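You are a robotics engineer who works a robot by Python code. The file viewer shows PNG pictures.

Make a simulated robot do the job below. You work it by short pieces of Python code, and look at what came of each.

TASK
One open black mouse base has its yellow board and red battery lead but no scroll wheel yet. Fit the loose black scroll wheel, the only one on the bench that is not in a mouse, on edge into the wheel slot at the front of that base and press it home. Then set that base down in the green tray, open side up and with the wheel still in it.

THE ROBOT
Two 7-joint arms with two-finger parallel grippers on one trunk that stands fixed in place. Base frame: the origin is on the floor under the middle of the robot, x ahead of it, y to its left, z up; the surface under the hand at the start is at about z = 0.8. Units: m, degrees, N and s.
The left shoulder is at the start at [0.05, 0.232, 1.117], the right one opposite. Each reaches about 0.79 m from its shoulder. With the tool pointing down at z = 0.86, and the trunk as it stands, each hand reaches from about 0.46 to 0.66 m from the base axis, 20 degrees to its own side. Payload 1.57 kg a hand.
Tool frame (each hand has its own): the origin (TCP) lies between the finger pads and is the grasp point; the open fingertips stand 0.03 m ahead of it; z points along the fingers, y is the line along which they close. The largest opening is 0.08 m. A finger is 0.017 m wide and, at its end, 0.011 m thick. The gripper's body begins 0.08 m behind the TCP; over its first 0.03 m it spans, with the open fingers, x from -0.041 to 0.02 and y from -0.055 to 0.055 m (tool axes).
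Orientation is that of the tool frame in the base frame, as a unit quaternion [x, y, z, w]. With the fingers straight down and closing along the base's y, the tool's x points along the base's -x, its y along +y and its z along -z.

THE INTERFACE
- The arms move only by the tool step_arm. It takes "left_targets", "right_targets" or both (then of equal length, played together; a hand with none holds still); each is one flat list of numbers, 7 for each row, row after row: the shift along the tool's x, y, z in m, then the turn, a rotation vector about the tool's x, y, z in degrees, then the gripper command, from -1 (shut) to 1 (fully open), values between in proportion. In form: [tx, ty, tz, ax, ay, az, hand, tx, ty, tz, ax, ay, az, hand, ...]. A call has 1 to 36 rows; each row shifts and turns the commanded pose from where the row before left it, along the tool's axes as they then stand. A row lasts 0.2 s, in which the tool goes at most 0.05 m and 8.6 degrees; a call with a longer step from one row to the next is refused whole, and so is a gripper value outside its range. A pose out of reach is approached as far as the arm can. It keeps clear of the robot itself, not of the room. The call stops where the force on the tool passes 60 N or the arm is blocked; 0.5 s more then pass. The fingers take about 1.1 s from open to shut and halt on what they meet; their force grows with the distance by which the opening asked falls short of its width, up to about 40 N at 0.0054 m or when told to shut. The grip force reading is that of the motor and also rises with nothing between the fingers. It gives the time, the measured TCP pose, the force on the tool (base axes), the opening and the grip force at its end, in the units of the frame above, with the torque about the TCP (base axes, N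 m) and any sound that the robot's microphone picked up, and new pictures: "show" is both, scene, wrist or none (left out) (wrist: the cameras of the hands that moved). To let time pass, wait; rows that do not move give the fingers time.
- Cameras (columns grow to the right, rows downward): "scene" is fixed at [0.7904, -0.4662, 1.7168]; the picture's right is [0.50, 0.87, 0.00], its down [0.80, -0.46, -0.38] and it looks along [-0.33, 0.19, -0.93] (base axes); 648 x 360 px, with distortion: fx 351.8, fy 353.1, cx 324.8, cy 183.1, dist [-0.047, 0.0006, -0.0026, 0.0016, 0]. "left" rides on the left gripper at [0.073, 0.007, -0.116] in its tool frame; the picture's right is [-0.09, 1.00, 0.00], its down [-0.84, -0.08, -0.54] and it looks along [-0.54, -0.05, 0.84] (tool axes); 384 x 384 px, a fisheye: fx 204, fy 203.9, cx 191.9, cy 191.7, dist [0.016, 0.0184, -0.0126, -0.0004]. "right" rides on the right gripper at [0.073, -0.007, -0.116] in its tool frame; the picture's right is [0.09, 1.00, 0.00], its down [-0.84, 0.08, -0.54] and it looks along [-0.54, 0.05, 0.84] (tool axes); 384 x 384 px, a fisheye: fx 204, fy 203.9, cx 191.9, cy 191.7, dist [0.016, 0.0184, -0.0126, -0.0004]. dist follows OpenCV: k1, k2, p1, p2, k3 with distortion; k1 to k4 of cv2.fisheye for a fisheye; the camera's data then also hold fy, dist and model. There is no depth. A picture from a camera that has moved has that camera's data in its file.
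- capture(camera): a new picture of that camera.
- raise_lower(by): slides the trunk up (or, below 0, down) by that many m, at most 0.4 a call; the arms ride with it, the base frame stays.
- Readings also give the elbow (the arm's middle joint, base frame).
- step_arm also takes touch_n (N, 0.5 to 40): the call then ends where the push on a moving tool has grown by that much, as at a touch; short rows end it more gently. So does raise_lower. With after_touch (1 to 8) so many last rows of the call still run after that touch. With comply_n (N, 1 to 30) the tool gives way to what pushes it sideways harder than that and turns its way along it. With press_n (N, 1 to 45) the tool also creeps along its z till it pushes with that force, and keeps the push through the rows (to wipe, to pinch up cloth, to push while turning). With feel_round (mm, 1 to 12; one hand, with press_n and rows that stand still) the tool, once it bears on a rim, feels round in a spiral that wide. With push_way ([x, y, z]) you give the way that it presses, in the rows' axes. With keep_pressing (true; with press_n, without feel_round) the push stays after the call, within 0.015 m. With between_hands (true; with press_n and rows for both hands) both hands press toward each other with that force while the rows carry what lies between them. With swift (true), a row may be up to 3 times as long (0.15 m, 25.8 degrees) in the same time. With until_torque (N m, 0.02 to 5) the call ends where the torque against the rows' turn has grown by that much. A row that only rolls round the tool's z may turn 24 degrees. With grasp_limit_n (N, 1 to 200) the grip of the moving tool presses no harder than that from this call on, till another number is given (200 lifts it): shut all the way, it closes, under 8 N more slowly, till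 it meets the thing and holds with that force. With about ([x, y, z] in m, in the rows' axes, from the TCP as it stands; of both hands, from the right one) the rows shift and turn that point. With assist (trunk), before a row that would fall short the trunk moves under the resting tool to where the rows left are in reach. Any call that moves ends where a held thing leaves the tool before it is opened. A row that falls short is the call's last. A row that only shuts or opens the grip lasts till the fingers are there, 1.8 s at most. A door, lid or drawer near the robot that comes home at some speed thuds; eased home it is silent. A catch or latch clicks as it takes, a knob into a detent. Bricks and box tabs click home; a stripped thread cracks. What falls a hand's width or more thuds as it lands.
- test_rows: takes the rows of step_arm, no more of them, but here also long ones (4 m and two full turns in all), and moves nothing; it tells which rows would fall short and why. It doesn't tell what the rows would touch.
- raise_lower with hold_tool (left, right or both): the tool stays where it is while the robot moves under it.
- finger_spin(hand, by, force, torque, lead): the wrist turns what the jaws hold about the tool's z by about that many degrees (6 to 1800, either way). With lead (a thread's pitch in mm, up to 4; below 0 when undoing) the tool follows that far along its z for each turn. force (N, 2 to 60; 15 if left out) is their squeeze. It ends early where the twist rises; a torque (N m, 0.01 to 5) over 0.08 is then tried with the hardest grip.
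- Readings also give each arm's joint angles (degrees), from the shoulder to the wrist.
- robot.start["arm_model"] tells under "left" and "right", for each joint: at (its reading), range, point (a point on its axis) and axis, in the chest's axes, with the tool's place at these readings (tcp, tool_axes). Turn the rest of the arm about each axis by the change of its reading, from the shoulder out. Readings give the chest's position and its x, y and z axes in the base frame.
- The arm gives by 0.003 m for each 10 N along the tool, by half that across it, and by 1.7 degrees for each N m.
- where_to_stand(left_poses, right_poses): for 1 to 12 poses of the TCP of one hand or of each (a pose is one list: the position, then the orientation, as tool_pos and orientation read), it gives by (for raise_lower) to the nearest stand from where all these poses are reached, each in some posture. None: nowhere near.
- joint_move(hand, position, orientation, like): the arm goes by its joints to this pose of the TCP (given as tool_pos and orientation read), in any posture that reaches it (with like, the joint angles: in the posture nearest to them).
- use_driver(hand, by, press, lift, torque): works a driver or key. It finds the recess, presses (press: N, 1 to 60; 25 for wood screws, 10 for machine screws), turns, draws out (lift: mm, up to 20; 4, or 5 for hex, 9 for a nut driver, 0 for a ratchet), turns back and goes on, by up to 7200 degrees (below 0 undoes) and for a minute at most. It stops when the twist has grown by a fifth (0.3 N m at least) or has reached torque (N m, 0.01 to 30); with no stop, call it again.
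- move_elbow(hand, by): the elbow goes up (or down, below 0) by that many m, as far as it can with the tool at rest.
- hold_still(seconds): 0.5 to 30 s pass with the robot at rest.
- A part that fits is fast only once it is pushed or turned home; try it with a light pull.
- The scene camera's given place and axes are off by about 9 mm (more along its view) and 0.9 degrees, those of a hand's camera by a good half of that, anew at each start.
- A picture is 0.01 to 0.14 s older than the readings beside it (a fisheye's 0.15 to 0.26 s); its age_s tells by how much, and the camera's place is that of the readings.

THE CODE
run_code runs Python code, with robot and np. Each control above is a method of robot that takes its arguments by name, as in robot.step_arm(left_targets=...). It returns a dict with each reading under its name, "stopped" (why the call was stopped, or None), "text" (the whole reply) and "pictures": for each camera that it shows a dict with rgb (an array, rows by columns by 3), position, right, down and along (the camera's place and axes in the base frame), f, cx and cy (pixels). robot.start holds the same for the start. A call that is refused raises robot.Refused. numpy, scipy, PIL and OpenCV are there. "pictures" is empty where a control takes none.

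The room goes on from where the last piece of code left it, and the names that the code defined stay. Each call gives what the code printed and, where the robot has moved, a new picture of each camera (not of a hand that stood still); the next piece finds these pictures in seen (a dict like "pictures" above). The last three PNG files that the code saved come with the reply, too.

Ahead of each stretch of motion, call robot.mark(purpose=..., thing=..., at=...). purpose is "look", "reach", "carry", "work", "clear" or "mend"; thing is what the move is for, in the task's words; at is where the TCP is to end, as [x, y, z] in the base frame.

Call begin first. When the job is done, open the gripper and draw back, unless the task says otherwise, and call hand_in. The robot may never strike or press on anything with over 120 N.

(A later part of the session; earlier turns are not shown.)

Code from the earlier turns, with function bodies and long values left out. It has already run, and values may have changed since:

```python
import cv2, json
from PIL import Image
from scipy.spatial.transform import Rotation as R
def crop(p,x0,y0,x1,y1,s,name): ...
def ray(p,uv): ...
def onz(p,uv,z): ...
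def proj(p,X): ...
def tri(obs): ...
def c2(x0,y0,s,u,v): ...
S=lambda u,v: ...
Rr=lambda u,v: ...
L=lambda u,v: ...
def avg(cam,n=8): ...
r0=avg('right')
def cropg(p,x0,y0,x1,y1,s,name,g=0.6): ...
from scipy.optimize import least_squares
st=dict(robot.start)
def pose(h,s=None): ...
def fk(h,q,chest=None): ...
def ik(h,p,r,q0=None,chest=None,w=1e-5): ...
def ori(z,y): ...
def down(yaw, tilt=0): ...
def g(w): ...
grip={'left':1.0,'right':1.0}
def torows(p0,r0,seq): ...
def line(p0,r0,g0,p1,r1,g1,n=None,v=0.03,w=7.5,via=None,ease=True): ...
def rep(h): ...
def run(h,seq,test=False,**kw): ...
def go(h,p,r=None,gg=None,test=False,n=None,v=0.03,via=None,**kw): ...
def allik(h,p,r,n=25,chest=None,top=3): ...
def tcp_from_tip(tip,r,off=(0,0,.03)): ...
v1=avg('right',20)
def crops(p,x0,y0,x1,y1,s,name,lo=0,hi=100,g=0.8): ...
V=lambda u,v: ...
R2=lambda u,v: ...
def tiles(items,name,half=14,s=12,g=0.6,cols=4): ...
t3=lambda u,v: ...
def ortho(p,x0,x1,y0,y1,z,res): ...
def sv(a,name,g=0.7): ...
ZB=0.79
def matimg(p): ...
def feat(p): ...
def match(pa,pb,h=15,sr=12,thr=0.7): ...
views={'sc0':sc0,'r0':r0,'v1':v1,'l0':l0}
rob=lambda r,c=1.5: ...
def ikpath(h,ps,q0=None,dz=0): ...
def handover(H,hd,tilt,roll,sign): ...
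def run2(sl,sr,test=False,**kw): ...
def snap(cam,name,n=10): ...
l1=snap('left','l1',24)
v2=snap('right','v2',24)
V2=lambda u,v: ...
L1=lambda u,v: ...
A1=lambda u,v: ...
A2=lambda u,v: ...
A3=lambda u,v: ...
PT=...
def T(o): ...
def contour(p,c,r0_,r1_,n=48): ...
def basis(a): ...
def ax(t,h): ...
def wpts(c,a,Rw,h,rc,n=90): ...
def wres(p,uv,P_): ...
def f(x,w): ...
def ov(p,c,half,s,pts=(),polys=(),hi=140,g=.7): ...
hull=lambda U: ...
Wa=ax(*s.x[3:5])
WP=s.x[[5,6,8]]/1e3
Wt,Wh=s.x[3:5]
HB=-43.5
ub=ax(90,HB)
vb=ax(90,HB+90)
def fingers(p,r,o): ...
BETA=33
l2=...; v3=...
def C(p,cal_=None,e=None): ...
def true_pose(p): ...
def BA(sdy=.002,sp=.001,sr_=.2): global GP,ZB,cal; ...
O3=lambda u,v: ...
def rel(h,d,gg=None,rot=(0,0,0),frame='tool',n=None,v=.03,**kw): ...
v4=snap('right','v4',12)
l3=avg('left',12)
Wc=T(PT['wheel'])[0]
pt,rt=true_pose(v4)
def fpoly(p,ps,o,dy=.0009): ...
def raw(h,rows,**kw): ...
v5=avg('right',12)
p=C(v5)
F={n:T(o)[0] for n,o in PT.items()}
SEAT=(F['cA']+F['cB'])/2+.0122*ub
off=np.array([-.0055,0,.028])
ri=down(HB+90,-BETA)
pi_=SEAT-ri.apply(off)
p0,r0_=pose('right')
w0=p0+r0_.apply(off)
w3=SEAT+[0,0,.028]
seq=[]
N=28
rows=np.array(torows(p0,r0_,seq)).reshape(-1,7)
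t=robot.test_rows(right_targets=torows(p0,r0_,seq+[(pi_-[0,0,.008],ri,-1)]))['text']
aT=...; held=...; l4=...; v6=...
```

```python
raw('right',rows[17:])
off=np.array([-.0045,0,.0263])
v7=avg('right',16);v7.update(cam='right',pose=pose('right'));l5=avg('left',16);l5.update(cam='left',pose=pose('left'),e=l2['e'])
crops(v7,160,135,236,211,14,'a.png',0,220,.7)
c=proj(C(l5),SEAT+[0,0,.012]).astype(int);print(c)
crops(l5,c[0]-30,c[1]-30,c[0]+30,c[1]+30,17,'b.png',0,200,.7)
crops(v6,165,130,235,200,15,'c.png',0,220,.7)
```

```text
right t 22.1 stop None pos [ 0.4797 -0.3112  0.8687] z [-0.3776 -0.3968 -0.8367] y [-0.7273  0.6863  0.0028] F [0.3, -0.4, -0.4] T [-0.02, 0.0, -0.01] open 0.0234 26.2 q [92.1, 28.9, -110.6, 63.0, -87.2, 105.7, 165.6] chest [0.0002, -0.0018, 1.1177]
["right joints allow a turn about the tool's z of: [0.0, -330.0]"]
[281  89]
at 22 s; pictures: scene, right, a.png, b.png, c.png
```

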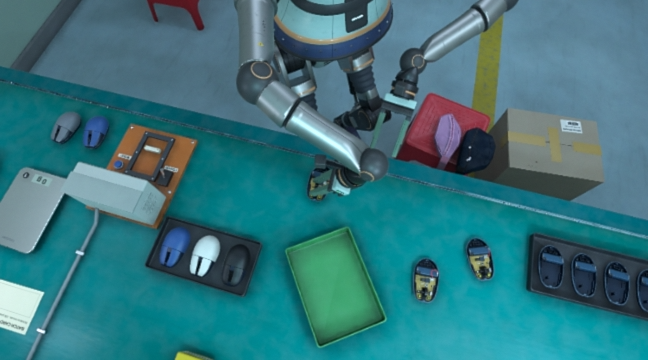

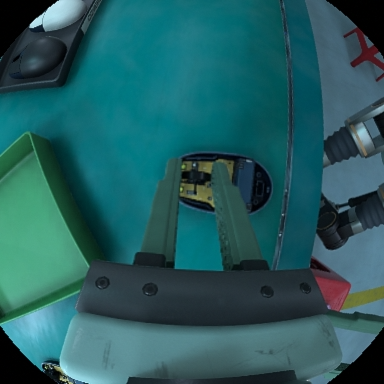

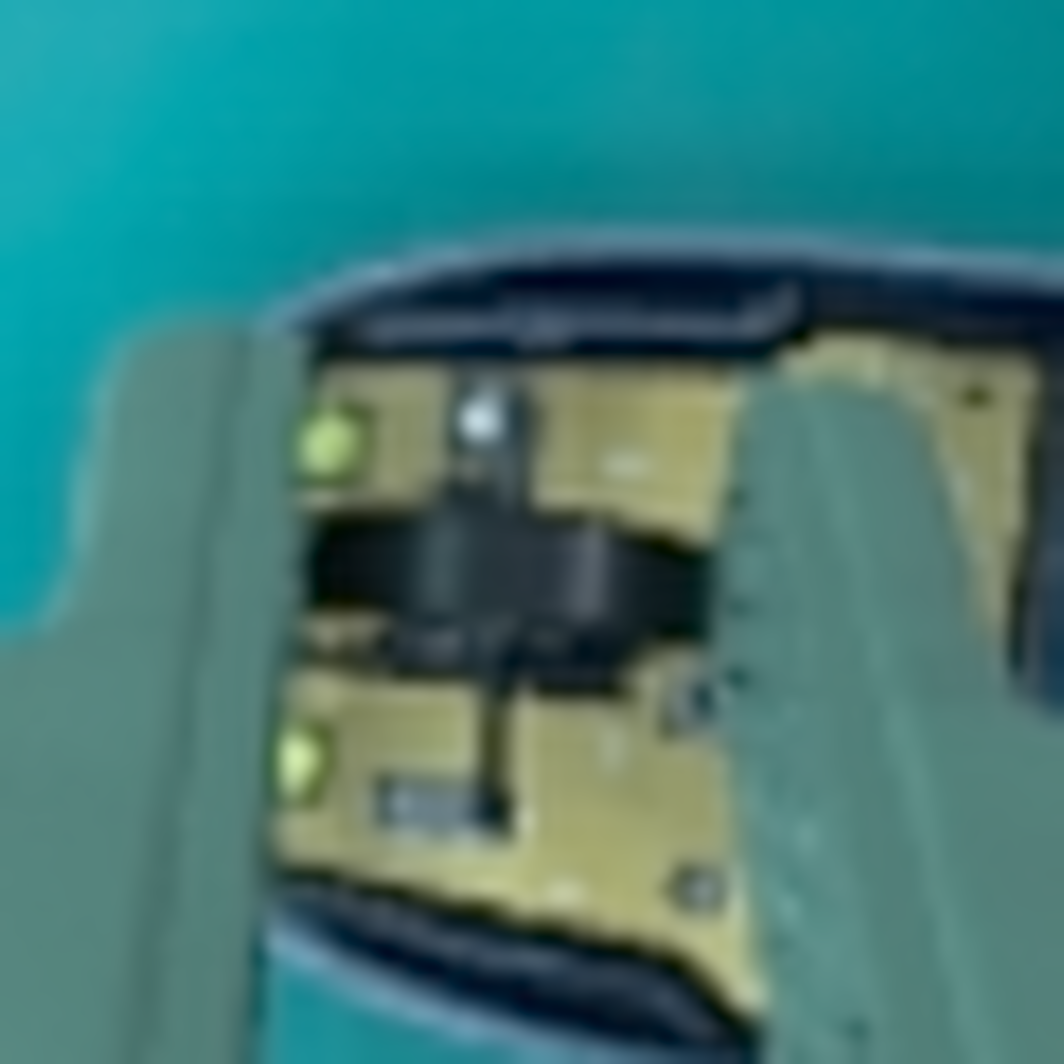

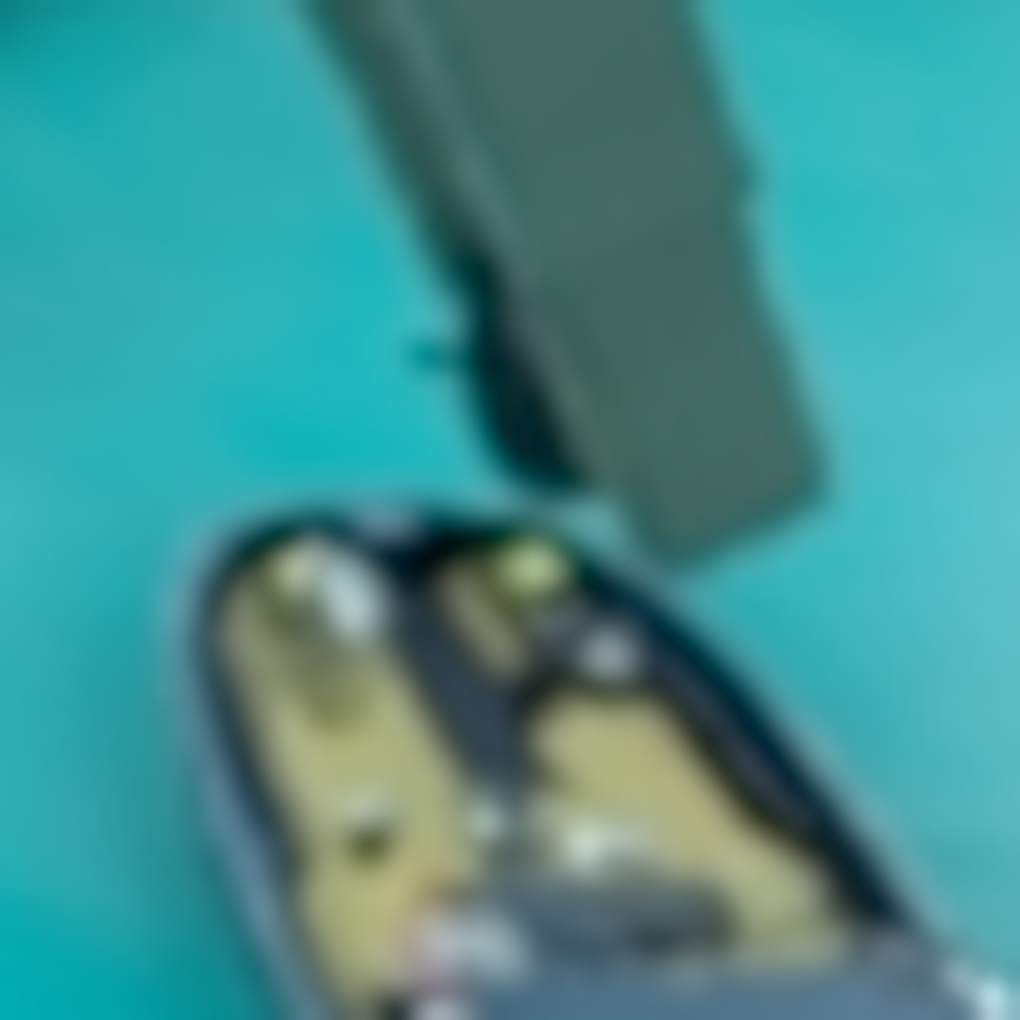

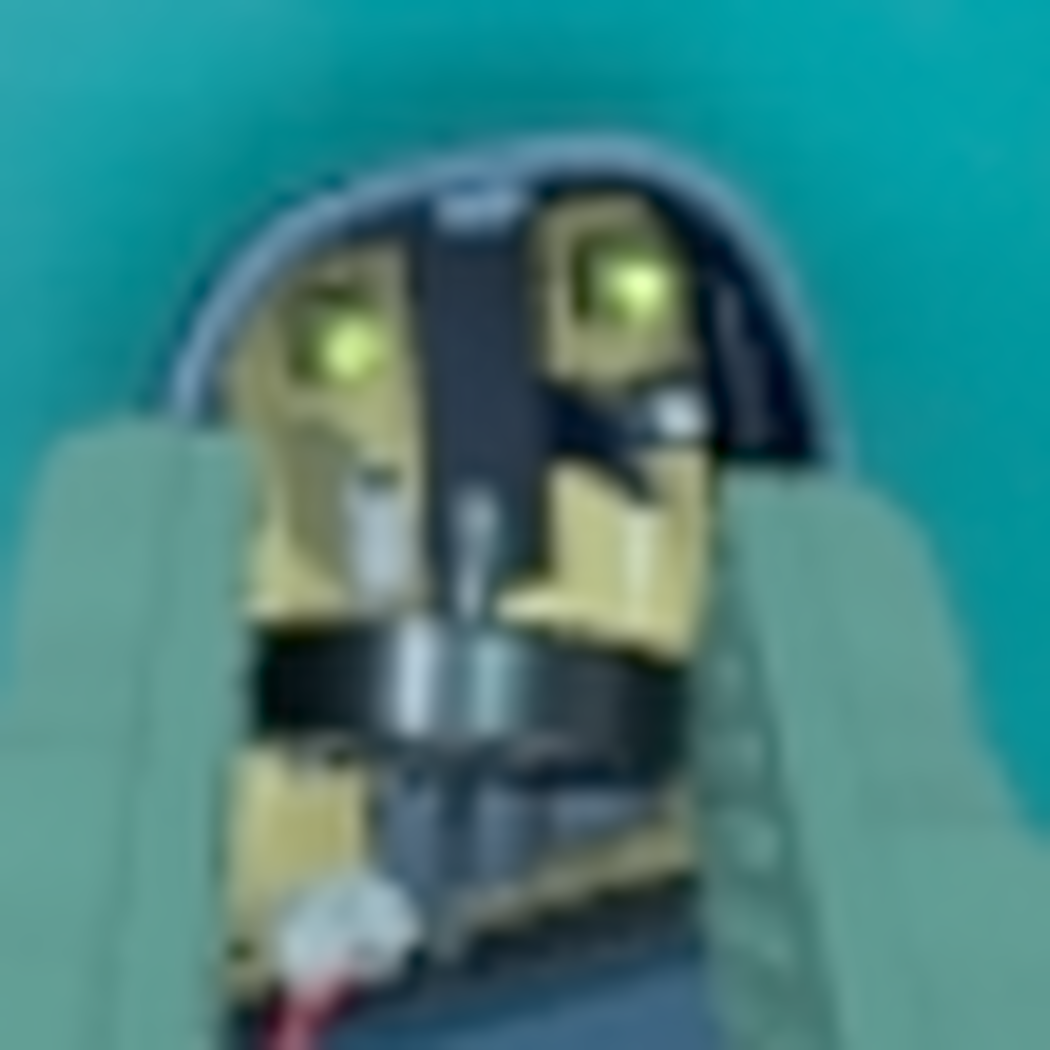

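```python
B7=lambda u,v:c2(160,135,14,u,v);B6=lambda u,v:c2(165,130,15,u,v);B5=lambda u,v:c2(251,59,17,u,v)
views['v6']=v6;views['v7']=v7;views['l5']=l5
for n,uv in dict(domeA=(330,443),domeB=(296,762),sw=(482,420),enc=(438,808),cap=(700,890),screw=(703,699)).items(): PT[n]['v7']=B7(*uv)
for n,uv in dict(domeA=(638,287),domeB=(350,348),sw=(678,415),enc=(378,535),tab=(483,207)).items(): PT[n]['v6']=B6(*uv)
for n,uv in dict(domeA=(532,568),sw=(607,657),enc=(347,598),tab=(385,520)).items(): PT[n]['l5']=B5(*uv)
PT['hole']={'v7':B7(975,395),'v1':c2(140,50,10,258,418),'l1':A3(775,800)}
PT['screw']['v3']=c2(80,170,15,800,492);PT['cap']['v3']=c2(80,170,15,812,418)
BA()
for n,o in PT.items(): print(n,*T(o))
F={n:T(o)[0] for n,o in PT.items()}
```

```text
scene [-5.   1.2 20.5] [ 0.31 -0.16 -0.12] sd [2.8 3.6 2.4] [0.21 0.16 0.1 ]
right [-4.6  0.7 -5.5] [-0.4   0.34 -0.02] sd [0.3 0.4 1. ] [0.11 0.1  0.1 ]
left [2.4 2.6 6.9] [ 0.29  0.54 -0.09] sd [0.2 0.4 0.9] [0.1  0.08 0.09]
cost 109.18792241899526 ZB 0.798689370940348 0.0007225956942598092 gp [ 0.0082  0.0168 -0.0878  0.0351  0.0193  0.0001  0.0008] grip res [ 1.9  0.7  0.   0.2 -0.  -0.2 -1.2 -0.3 -0.5  1.  -0.3  0.5  0.2 -0.9
 -0.1 -0.7 -0.2 -0.4  0.1  0.2  1.9 -0.2  1.1  0.3 -0.   0.3 -0.2  0.3
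 -0.6 -0.1 -0.4 -0.4 -0.7  0.2  0.4]
{'r0': [0.39, -0.51, 0.24, -0.11, -0.1, -0.07], 'v1': [-2.84, 0.27, -1.1, 0.49, -0.07, -0.19], 'l0': [0.16, -0.45, 0.38, -0.07, -0.09, -0.05], 'l1': [0.74, 1.3, -0.44, -0.01, -0.05, 0.09], 'v2': [-0.4, -0.14, -0.05, -0.11, 0.14, -0.02], 'l2': [1.3, 0.19, -0.49, -0.0, -0.12, 0.12], 'v3': [0.59, -1.36, 0.29, 0.04, -0.12, 0.06], 'v4': [-0.0, 0.0, 0.0, 0.0, -0.0, -0.0], 'v6': [-0.6, 1.05, 0.24, 0.04, 0.02, 0.01], 'v7': [-0.14, -0.43, 1.06, -0.02, 0.01, 0.21], 'l5': [0.89, 0.19, 0.01, 0.04, -0.03, 0.11]}
screw [ 0.4638 -0.3048  0.8086] [array([-0.2, -0.1]), array([ 0.2, -0.2]), array([0. , 0.1]), array([-0.1,  0.1]), array([ 0.6, -0.3]), array([ 0.2, -0.3])]
domeA [ 0.4742 -0.3357  0.8101] [array([ 0.1, -0.1]), array([-0.1, -0.1]), array([0.1, 0.1]), array([-0.4,  0.1]), array([ 0.1, -0. ]), array([-0. ,  0.1])]
domeB [ 0.4902 -0.3198  0.8099] [array([-0.3, -0.1]), array([ 0. , -0.2]), array([0. , 0.4]), array([-0.5,  0.1]), array([-0. ,  0.2])]
enc [ 0.4844 -0.3107  0.8174] [array([-0.2, -0.7]), array([-0.1,  0.2]), array([-0.6, -0.3]), array([0.2, 0.3]), array([ 0. , -0.1]), array([-0.1, -0.4])]
cap [ 0.4731 -0.2945  0.8105] [array([0.2, 0.1]), array([-0.1,  0.3]), array([-0.1, -0.4]), array([0.3, 0. ]), array([-0.1,  0.1])]
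cA [ 0.4619 -0.3157  0.8049] [array([0.4, 0.1]), array([-0.4,  0.2]), array([-0.1, -0.4])]
cB [ 0.4686 -0.3087  0.8049] [array([-0.1,  0.1]), array([-0.2, -0.1]), array([-0.2,  0. ])]
tab [ 0.488  -0.3332  0.8094] [array([-0.2, -0. ]), array([ 0.3, -0.1]), array([ 0.4, -0.1]), array([-0.1,  0.1]), array([-0.1,  0.1])]
sw [ 0.4643 -0.3302  0.8088] [array([-0., -0.]), array([ 0.1, -0.1]), array([-0.,  0.]), array([-0., -0.]), array([0., 0.])]
wheel [ 0.5647 -0.2674  0.808 ] [array([ 0.1, -0. ]), array([0.4, 0.1]), array([ 0.1, -0.1]), array([-0. , -0.1]), array([-0. ,  0.1])]
wtip [ 0.5604 -0.2746  0.8195] [array([-0. ,  0.2]), array([0.1, 0.1])]
hole [ 0.434  -0.3099  0.8059] [array([-0.1, -0.3]), array([0.3, 0.2]), array([0.1, 0.2])]
at 22 s; pictures: none, as the robot has not moved
```

```python
O=(F['cA']+F['cB'])/2;ZP=O[2]
def top(p,z,s=10):
    us=np.arange(-12,38,1/s)/1e3;vs=np.arange(-22,22,1/s)/1e3;U,V_=np.meshgrid(us,vs)
    X=O+U[...,None]*ub+V_[...,None]*vb;X[...,2]=z
    uv=proj(C(p),X.reshape(-1,3)).astype(np.float32).reshape(*U.shape,2)
    a=cv2.remap(np.asarray(p['rgb'],np.float32),uv[...,0],uv[...,1],cv2.INTER_CUBIC)
    a=(255*(a/200).clip(0,1)**.6).astype(np.uint8).copy()
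    cv2.rectangle(a,(12*s,int((22-4.8)*s)),(42*s,int((22+4.8)*s)),(255,0,0),1);cv2.line(a,(int(24.2*s),0),(int(24.2*s),44*s),(255,0,0),1)
    return a
Image.fromarray(np.vstack([np.hstack([top(p,ZP) for p in (v1,l1,v2)]),np.hstack([top(p,ZP) for p in (v6,v7,l5)])])).save('a.png')
for n in F: print(n,np.round(1e3*np.array([(F[n]-O)@ub,(F[n]-O)@vb,F[n][2]-ZB]),1))
off=np.array([-.0045,0.0005,.0263])
held(v7,true_pose(v7),'b.png',30);held(l5,true_pose(v7),'c.png',25)
```

```text
screw [-6.2  4.4  9.9]
domeA [ 22.7 -10.9  11.4]
domeB [23.3 11.7 11.2]
enc [12.8 14.3 18.7]
cap [-6.5 18.2 11.8]
cA [-0.  -4.8  6.3]
cB [0.  4.8 6.2]
tab [31.   0.4 10.7]
sw [ 11.7 -13.7  10.1]
wheel [ 41.3 100.9   9.3]
wtip [43.1 92.7 20.8]
hole [-24.3 -19.8   7.2]
at 22 s; pictures: a.png, b.png, c.png
```

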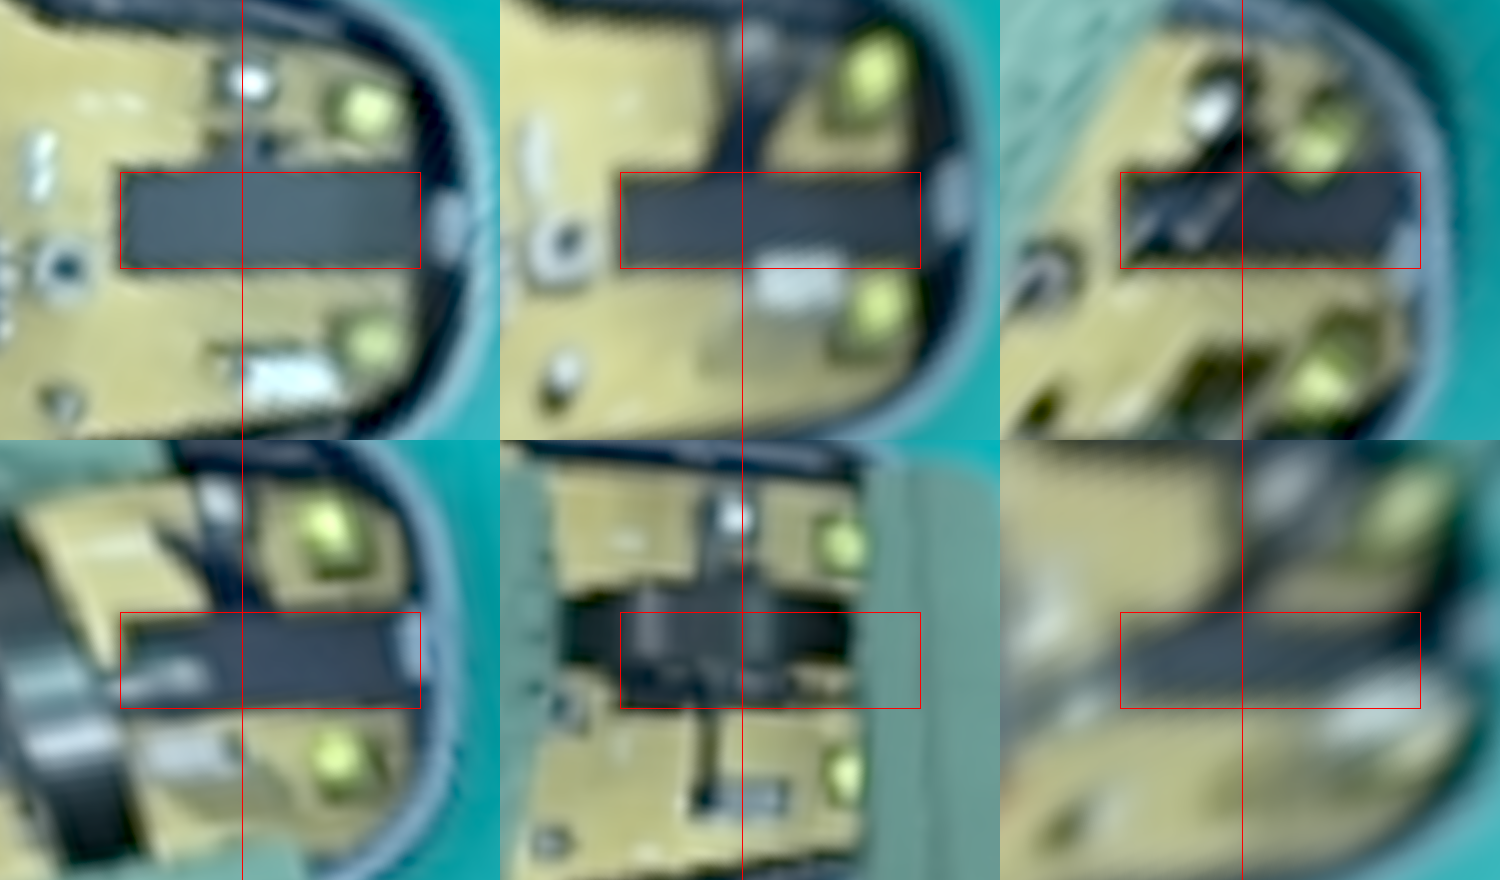

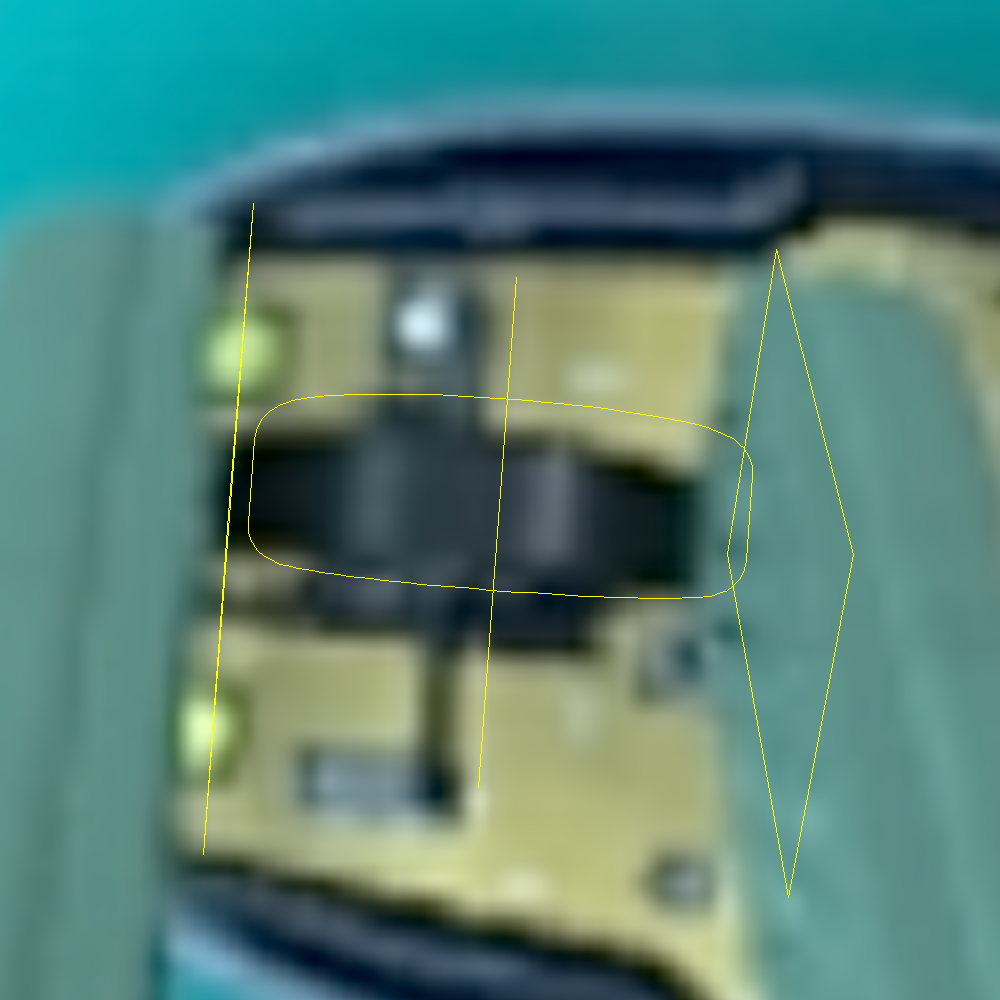

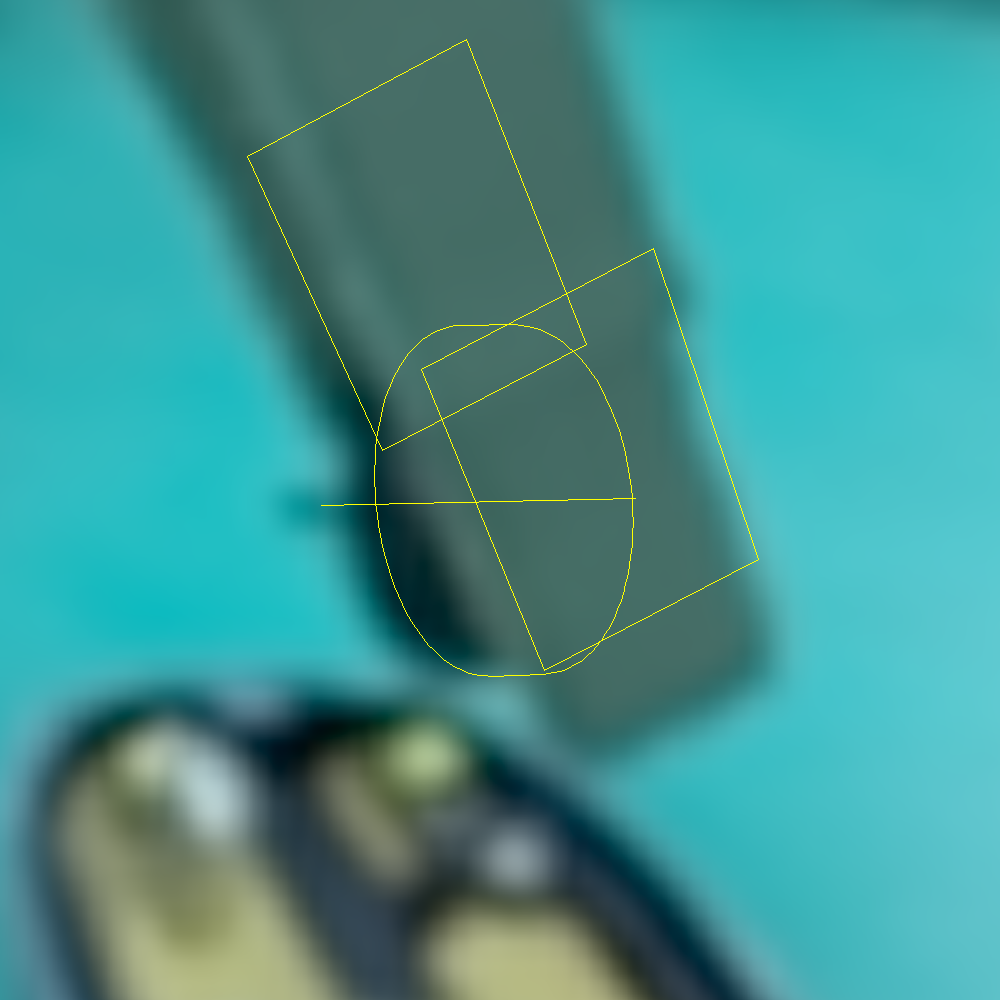

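```python
r=robot.capture(camera='right');print([k for k in r.keys()]);
for k,p in views.items():
    if p['cam']=='right':
        ri_=p['pose'][1].inv();print(k,ri_.apply(p['position']-p['pose'][0]),ri_.apply(p['along']),ri_.apply(p['right']))
# camera in the tool frame, as calibrated on r0
q=C(r0,None,np.zeros(6));ri_=r0['pose'][1].inv();CAMT=dict(q);CAMT['position']=ri_.apply(q['position']-r0['pose'][0])
for k in ('right','down','along'): CAMT[k]=ri_.apply(q[k])
def true_pose(p):
    q=C(p);A=np.stack([q[k] for k in ('right','down','along')],1);B=np.stack([CAMT[k] for k in ('right','down','along')],1)
    r=R.from_matrix(A@B.T);return q['position']-r.apply(CAMT['position']),r
off=np.array([-.005,0.0003,.0263])
held(v7,true_pose(v7),'a.png',22);held(l5,true_pose(v7),'b.png',22);held(v6,true_pose(v6),'c.png',22);l4['e']=l5['e'];held(l4,true_pose(v6),'d.png',22);held(v5,true_pose(v5),'e.png',22);held(v4,true_pose(v4),'f.png',22)
ims=[np.array(Image.open(n+'.png').resize((520,520),Image.LANCZOS)) for n in 'acebdf']
import os
for n in 'abcdef': os.remove(n+'.png')
Image.fromarray(np.vstack([np.hstack(ims[:3]),np.hstack(ims[3:])])).save('g.png')
def uvz(X): X=np.array(X);return np.round(1e3*np.stack([(X-O)@ub,(X-O)@vb,X[...,2]-ZB],-1),1)
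pt,rt=true_pose(v7);print(uvz(pt+rt.apply(off)),'axis',rt.apply(aT)@ub,rt.apply(aT)[2])
```

```text
['stopped', 'text', 'taken', 'pictures']
r0 [ 0.0732 -0.0069 -0.115 ] [-0.5391  0.0509  0.8407] [ 0.0915  0.9958 -0.0015]
v1 [ 0.0724 -0.0074 -0.1144] [-0.538   0.0512  0.8414] [ 0.0938  0.9956 -0.0008]
v2 [ 0.0718 -0.0059 -0.1153] [-0.54    0.05    0.8402] [0.0933 0.9957 0.0007]
v3 [ 0.0734 -0.0056 -0.1137] [-0.5402  0.0485  0.8402] [ 0.0892  0.996  -0.0002]
v4 [ 0.0739 -0.0075 -0.1152] [-0.5409  0.0487  0.8396] [0.0915 0.9958 0.0013]
v6 [ 0.0749 -0.0066 -0.1144] [-0.5411  0.0532  0.8392] [ 0.091   0.9958 -0.0045]
v7 [ 0.0716 -0.0081 -0.114 ] [-0.5392  0.0485  0.8409] [ 0.0897  0.9959 -0.    ]
[11.1  0.9 44.6] axis -0.005828392014637852 -0.004174433996201445
at 22 s; pictures: g.png
```

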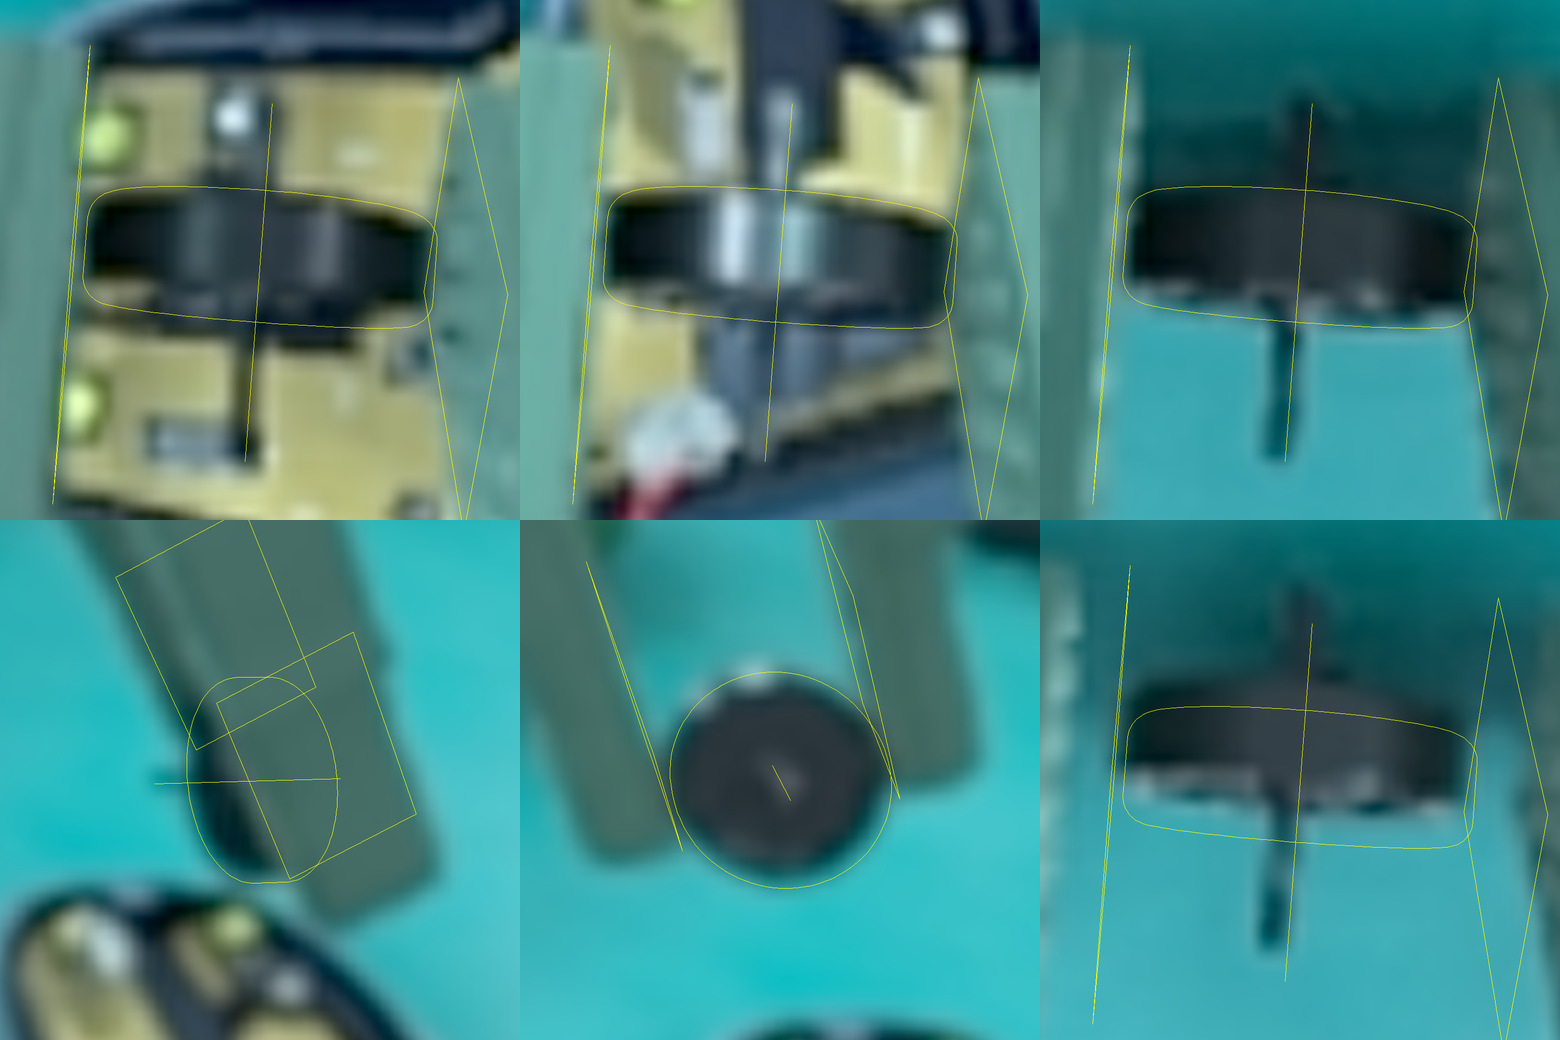

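```python
off=off+rt.inv().apply(.00035*ub-.0005*vb);WP=np.array([.012,.003,.001])
def mv(d,n,gg=None,extra=0,**kw):
    dt=pose('right')[1].inv().apply(d)/n;gg=grip['right'] if gg is None else gg
    return raw('right',[list(dt)+[0,0,0,gg]]*n+[[0]*6+[gg]]*extra,**kw)
mv(.0005*ub-.0004*vb+[0,0,-.021],4)
def locate(p,ref,names=('domeA','domeB','cap','hole','enc','sw'),prior=None):
    # match patches of ref (known pose) round base features, then refit the view's pose error
    p['e']=np.zeros(6) if prior is None else prior;obs=[]
    def patch(q,X,h):
        gs=np.arange(-h,h+1)*.00025;U,V_=np.meshgrid(gs,gs);Y=X+U[...,None]*ub+V_[...,None]*vb
        uv=proj(C(q),Y.reshape(-1,3)).astype(np.float32).reshape(*U.shape,2)
        return cv2.remap(np.asarray(q['rgb'],np.float32),uv[...,0],uv[...,1],cv2.INTER_CUBIC)
    for n in names:
        c=cv2.matchTemplate(patch(p,F[n],24),patch(ref,F[n],11),cv2.TM_CCOEFF_NORMED);a,b=np.unravel_index(c.argmax(),c.shape)
        print(n,round(float(c.max()),2),(b-13)/4,(a-13)/4,end='; ')
        if c.max()>.75: obs.append((F[n],proj(C(p),F[n]+(b-13)*.00025*ub+(a-13)*.00025*vb)))
    s=least_squares(lambda e:np.concatenate([e[:3]/.0012,e[3:]/np.radians(.2)]+[rob((proj(C(p,None,e),X)-uv)/.3) for X,uv in obs]),np.zeros(6),x_scale=.001);p['e']=s.x
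    pt,rt=true_pose(p);print('\nwheel uvz',uvz(pt+rt.apply(off)),'e',s.x)
def pics():
    a=avg('right',12);a.update(cam='right',pose=pose('right'));b=avg('left',12);b2=dict(l5);b2['rgb']=b['rgb'];return a,b2
v8,l6=pics();locate(v8,v7)
crops(v8,160,135,236,211,14,'a.png',0,220,.7);crops(l6,251,59,311,119,17,'b.png',0,200,.7)
```

```text
right t 23.3 stop None pos [ 0.4824 -0.3114  0.8458] z [-0.3784 -0.3951 -0.8371] y [-0.727   0.6866  0.0045] F [-0.2, 0.2, 0.4] T [0.05, -0.01, 0.01] open 0.0234 26.4 q [89.6, 28.0, -111.0, 61.0, -88.0, 103.6, 165.0] chest [0.0002, -0.0019, 1.1177]
["right joints allow a turn about the tool's z of: [0.0, -330.0]"]
domeA 0.45 -0.25 -2.0; domeB 0.94 0.75 1.5; cap 0.51 1.25 1.0; hole 0.91 1.75 1.0; enc 0.92 2.25 1.0; sw 0.92 0.75 1.25; 
wheel uvz [11.7  0.3 22.1] e [-0.0013 -0.0001  0.0008 -0.      0.0003 -0.0013]
at 23 s; pictures: scene, right, a.png, b.png
```

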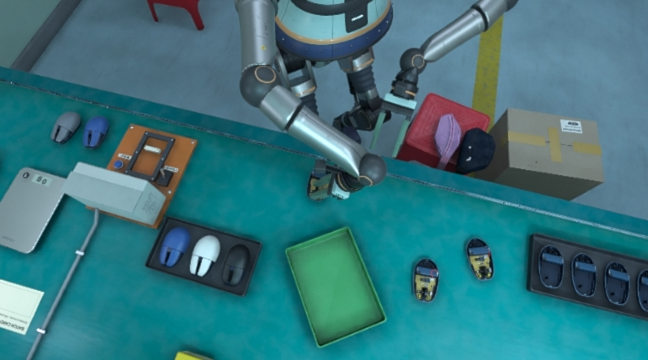

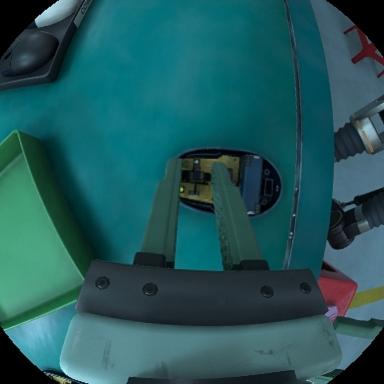

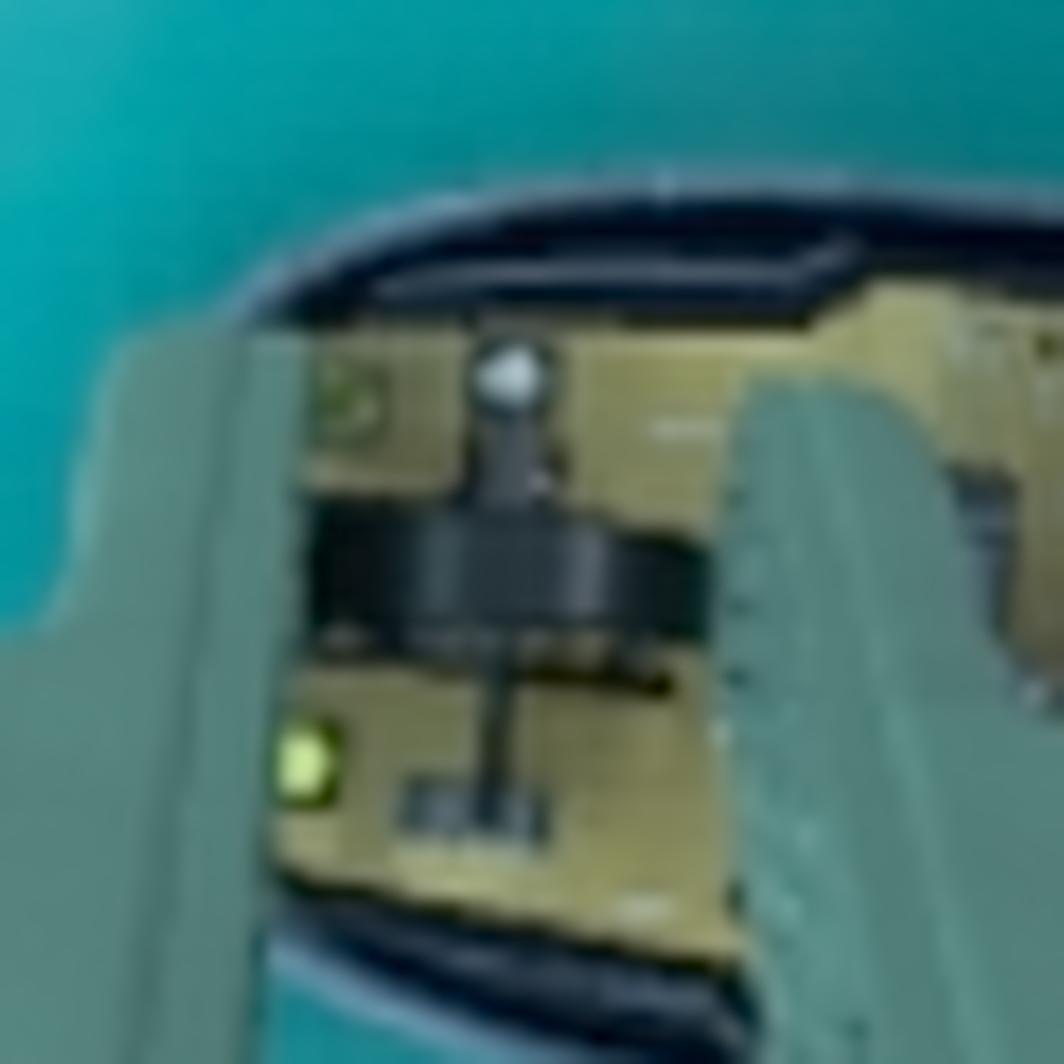

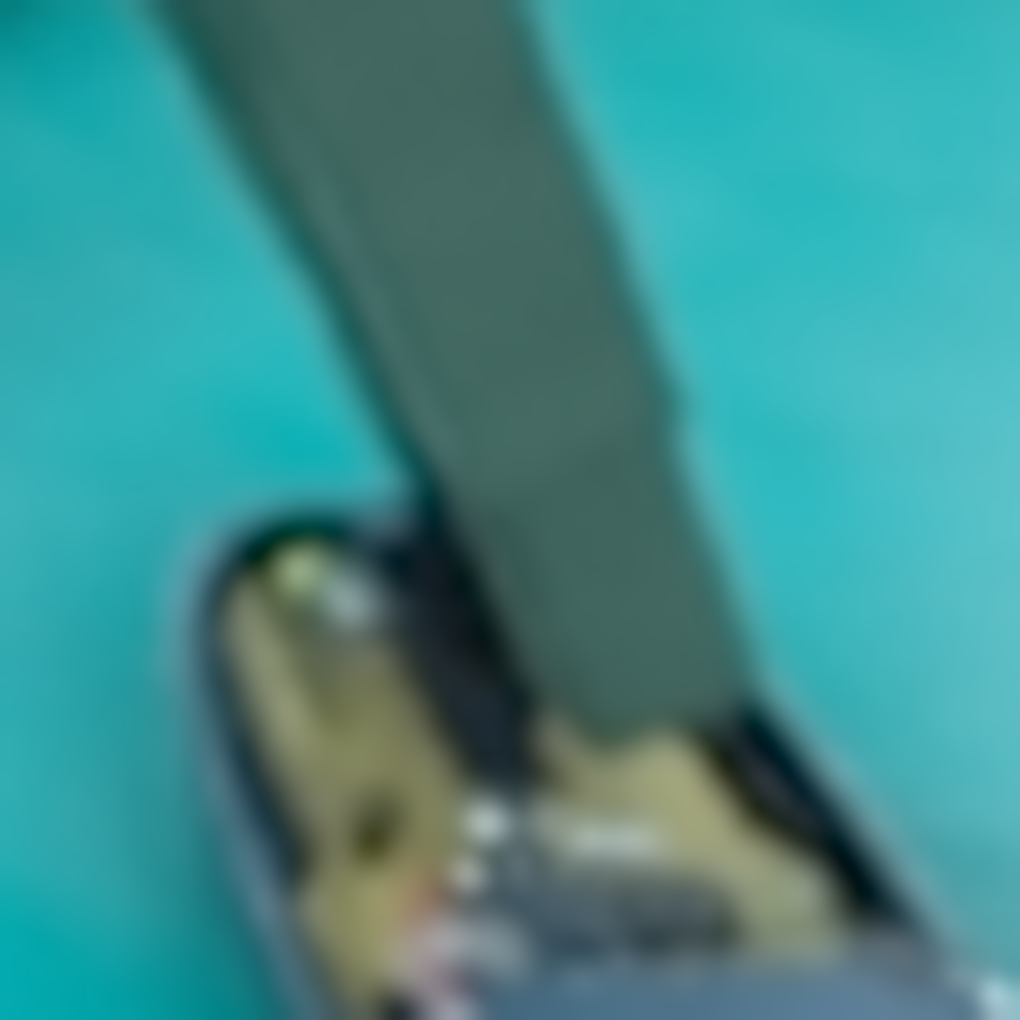

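```python
mv(.0005*ub-.0001*vb+[0,0,-.012],12,touch_n=3)
v9,l7=pics();locate(v9,v8)
crops(v9,160,135,236,211,14,'a.png',0,220,.7);crops(l7,251,59,311,119,17,'b.png',0,200,.7)
```

```text
right t 25.1 stop stopped in row 6 (right hand): the force on the tool changed by as much as was asked; the commanded pose now lies on the row's line, as far along as the tool got pos [ 0.4812 -0.3126  0.8426] z [-0.3784 -0.3951 -0.8371] y [-0.727   0.6866  0.0045] F [0.3, 0.7, 1.3] T [-0.03, 0.04, 0.0] open 0.0234 26.5 q [89.3, 27.9, -111.0, 60.8, -88.1, 103.3, 165.0] chest [0.0002, -0.0019, 1.1176]
["right joints allow a turn about the tool's z of: [0.0, -330.0]", "stopped in row 6 (right hand): the force on the tool changed by as much as was asked; the commanded pose now lies on the row's line, as far along as the tool got"]
domeA 0.81 0.25 2.25; domeB 0.98 0.0 2.5; cap 0.94 0.25 2.5; hole 0.91 -0.75 2.0; enc 0.96 0.0 2.5; sw 0.94 -0.25 2.5; 
wheel uvz [11.5  0.4 19. ] e [-0.0017 -0.0017 -0.0008 -0.0001 -0.0006  0.0002]
at 25 s; pictures: scene, a.png, b.png
```

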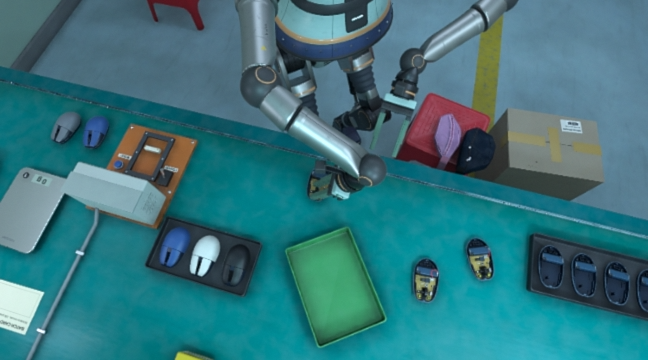

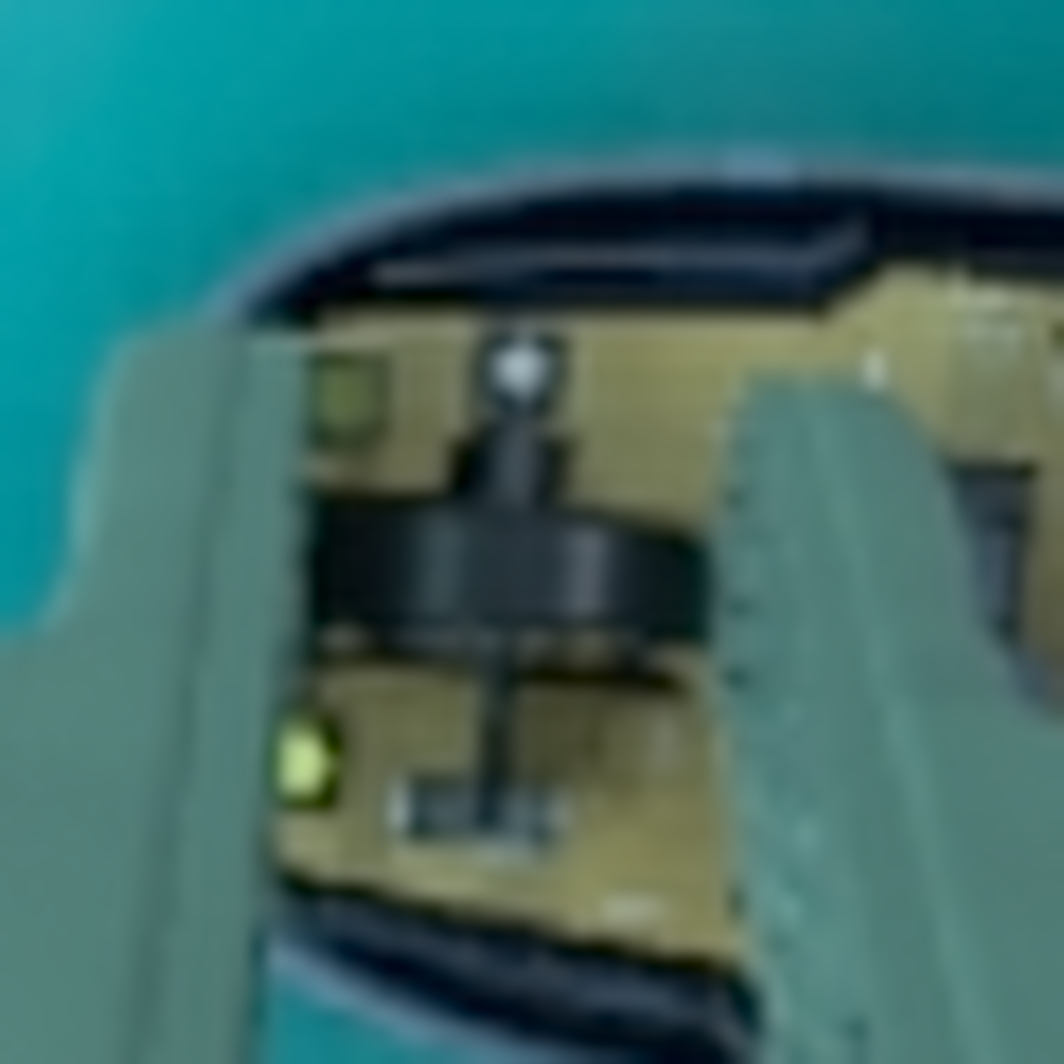

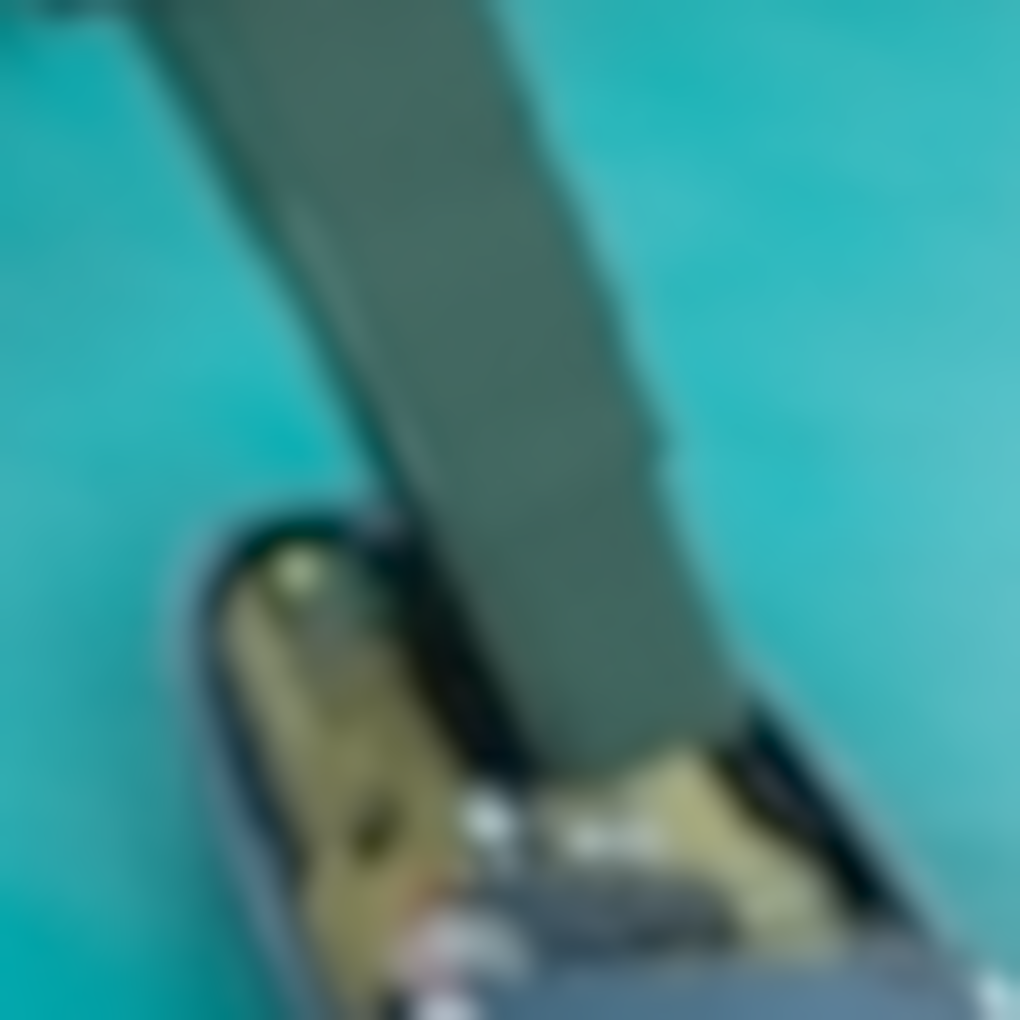

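```python
robot.mark(purpose='work',thing='scroll wheel, pressed home in the wheel slot',at=(pose('right')[0]-[0,0,.005]).tolist())
mv(np.array([0,0,-.006]),8,touch_n=7)
v10,l8=pics();locate(v10,v9)
crops(v10,160,135,236,211,14,'a.png',0,220,.7);crops(l8,251,59,311,119,17,'b.png',0,200,.7)
```

```text
right t 26.7 stop stopped in row 6 (right hand): the force on the tool changed by as much as was asked; the commanded pose now lies on the row's line, as far along as the tool got pos [ 0.4814 -0.3126  0.8427] z [-0.3784 -0.3951 -0.8371] y [-0.727   0.6866  0.0045] F [0.3, -0.9, 0.1] T [0.01, 0.0, 0.01] open 0.0234 26.4 q [89.3, 27.9, -111.0, 60.8, -88.2, 103.3, 164.9] chest [0.0002, -0.0019, 1.1176]
["right joints allow a turn about the tool's z of: [0.0, -330.0]", "stopped in row 6 (right hand): the force on the tool changed by as much as was asked; the commanded pose now lies on the row's line, as far along as the tool got"]
domeA 0.93 0.25 2.5; domeB 0.99 0.25 2.5; cap 0.98 0.25 2.5; hole 0.97 0.0 2.25; enc 0.93 0.25 2.5; sw 0.98 0.0 2.5; 
wheel uvz [11.6  0.5 19.5] e [-0.0019 -0.0016 -0.0003 -0.0002 -0.0004  0.0002]
at 27 s; pictures: scene, a.png, b.png
```

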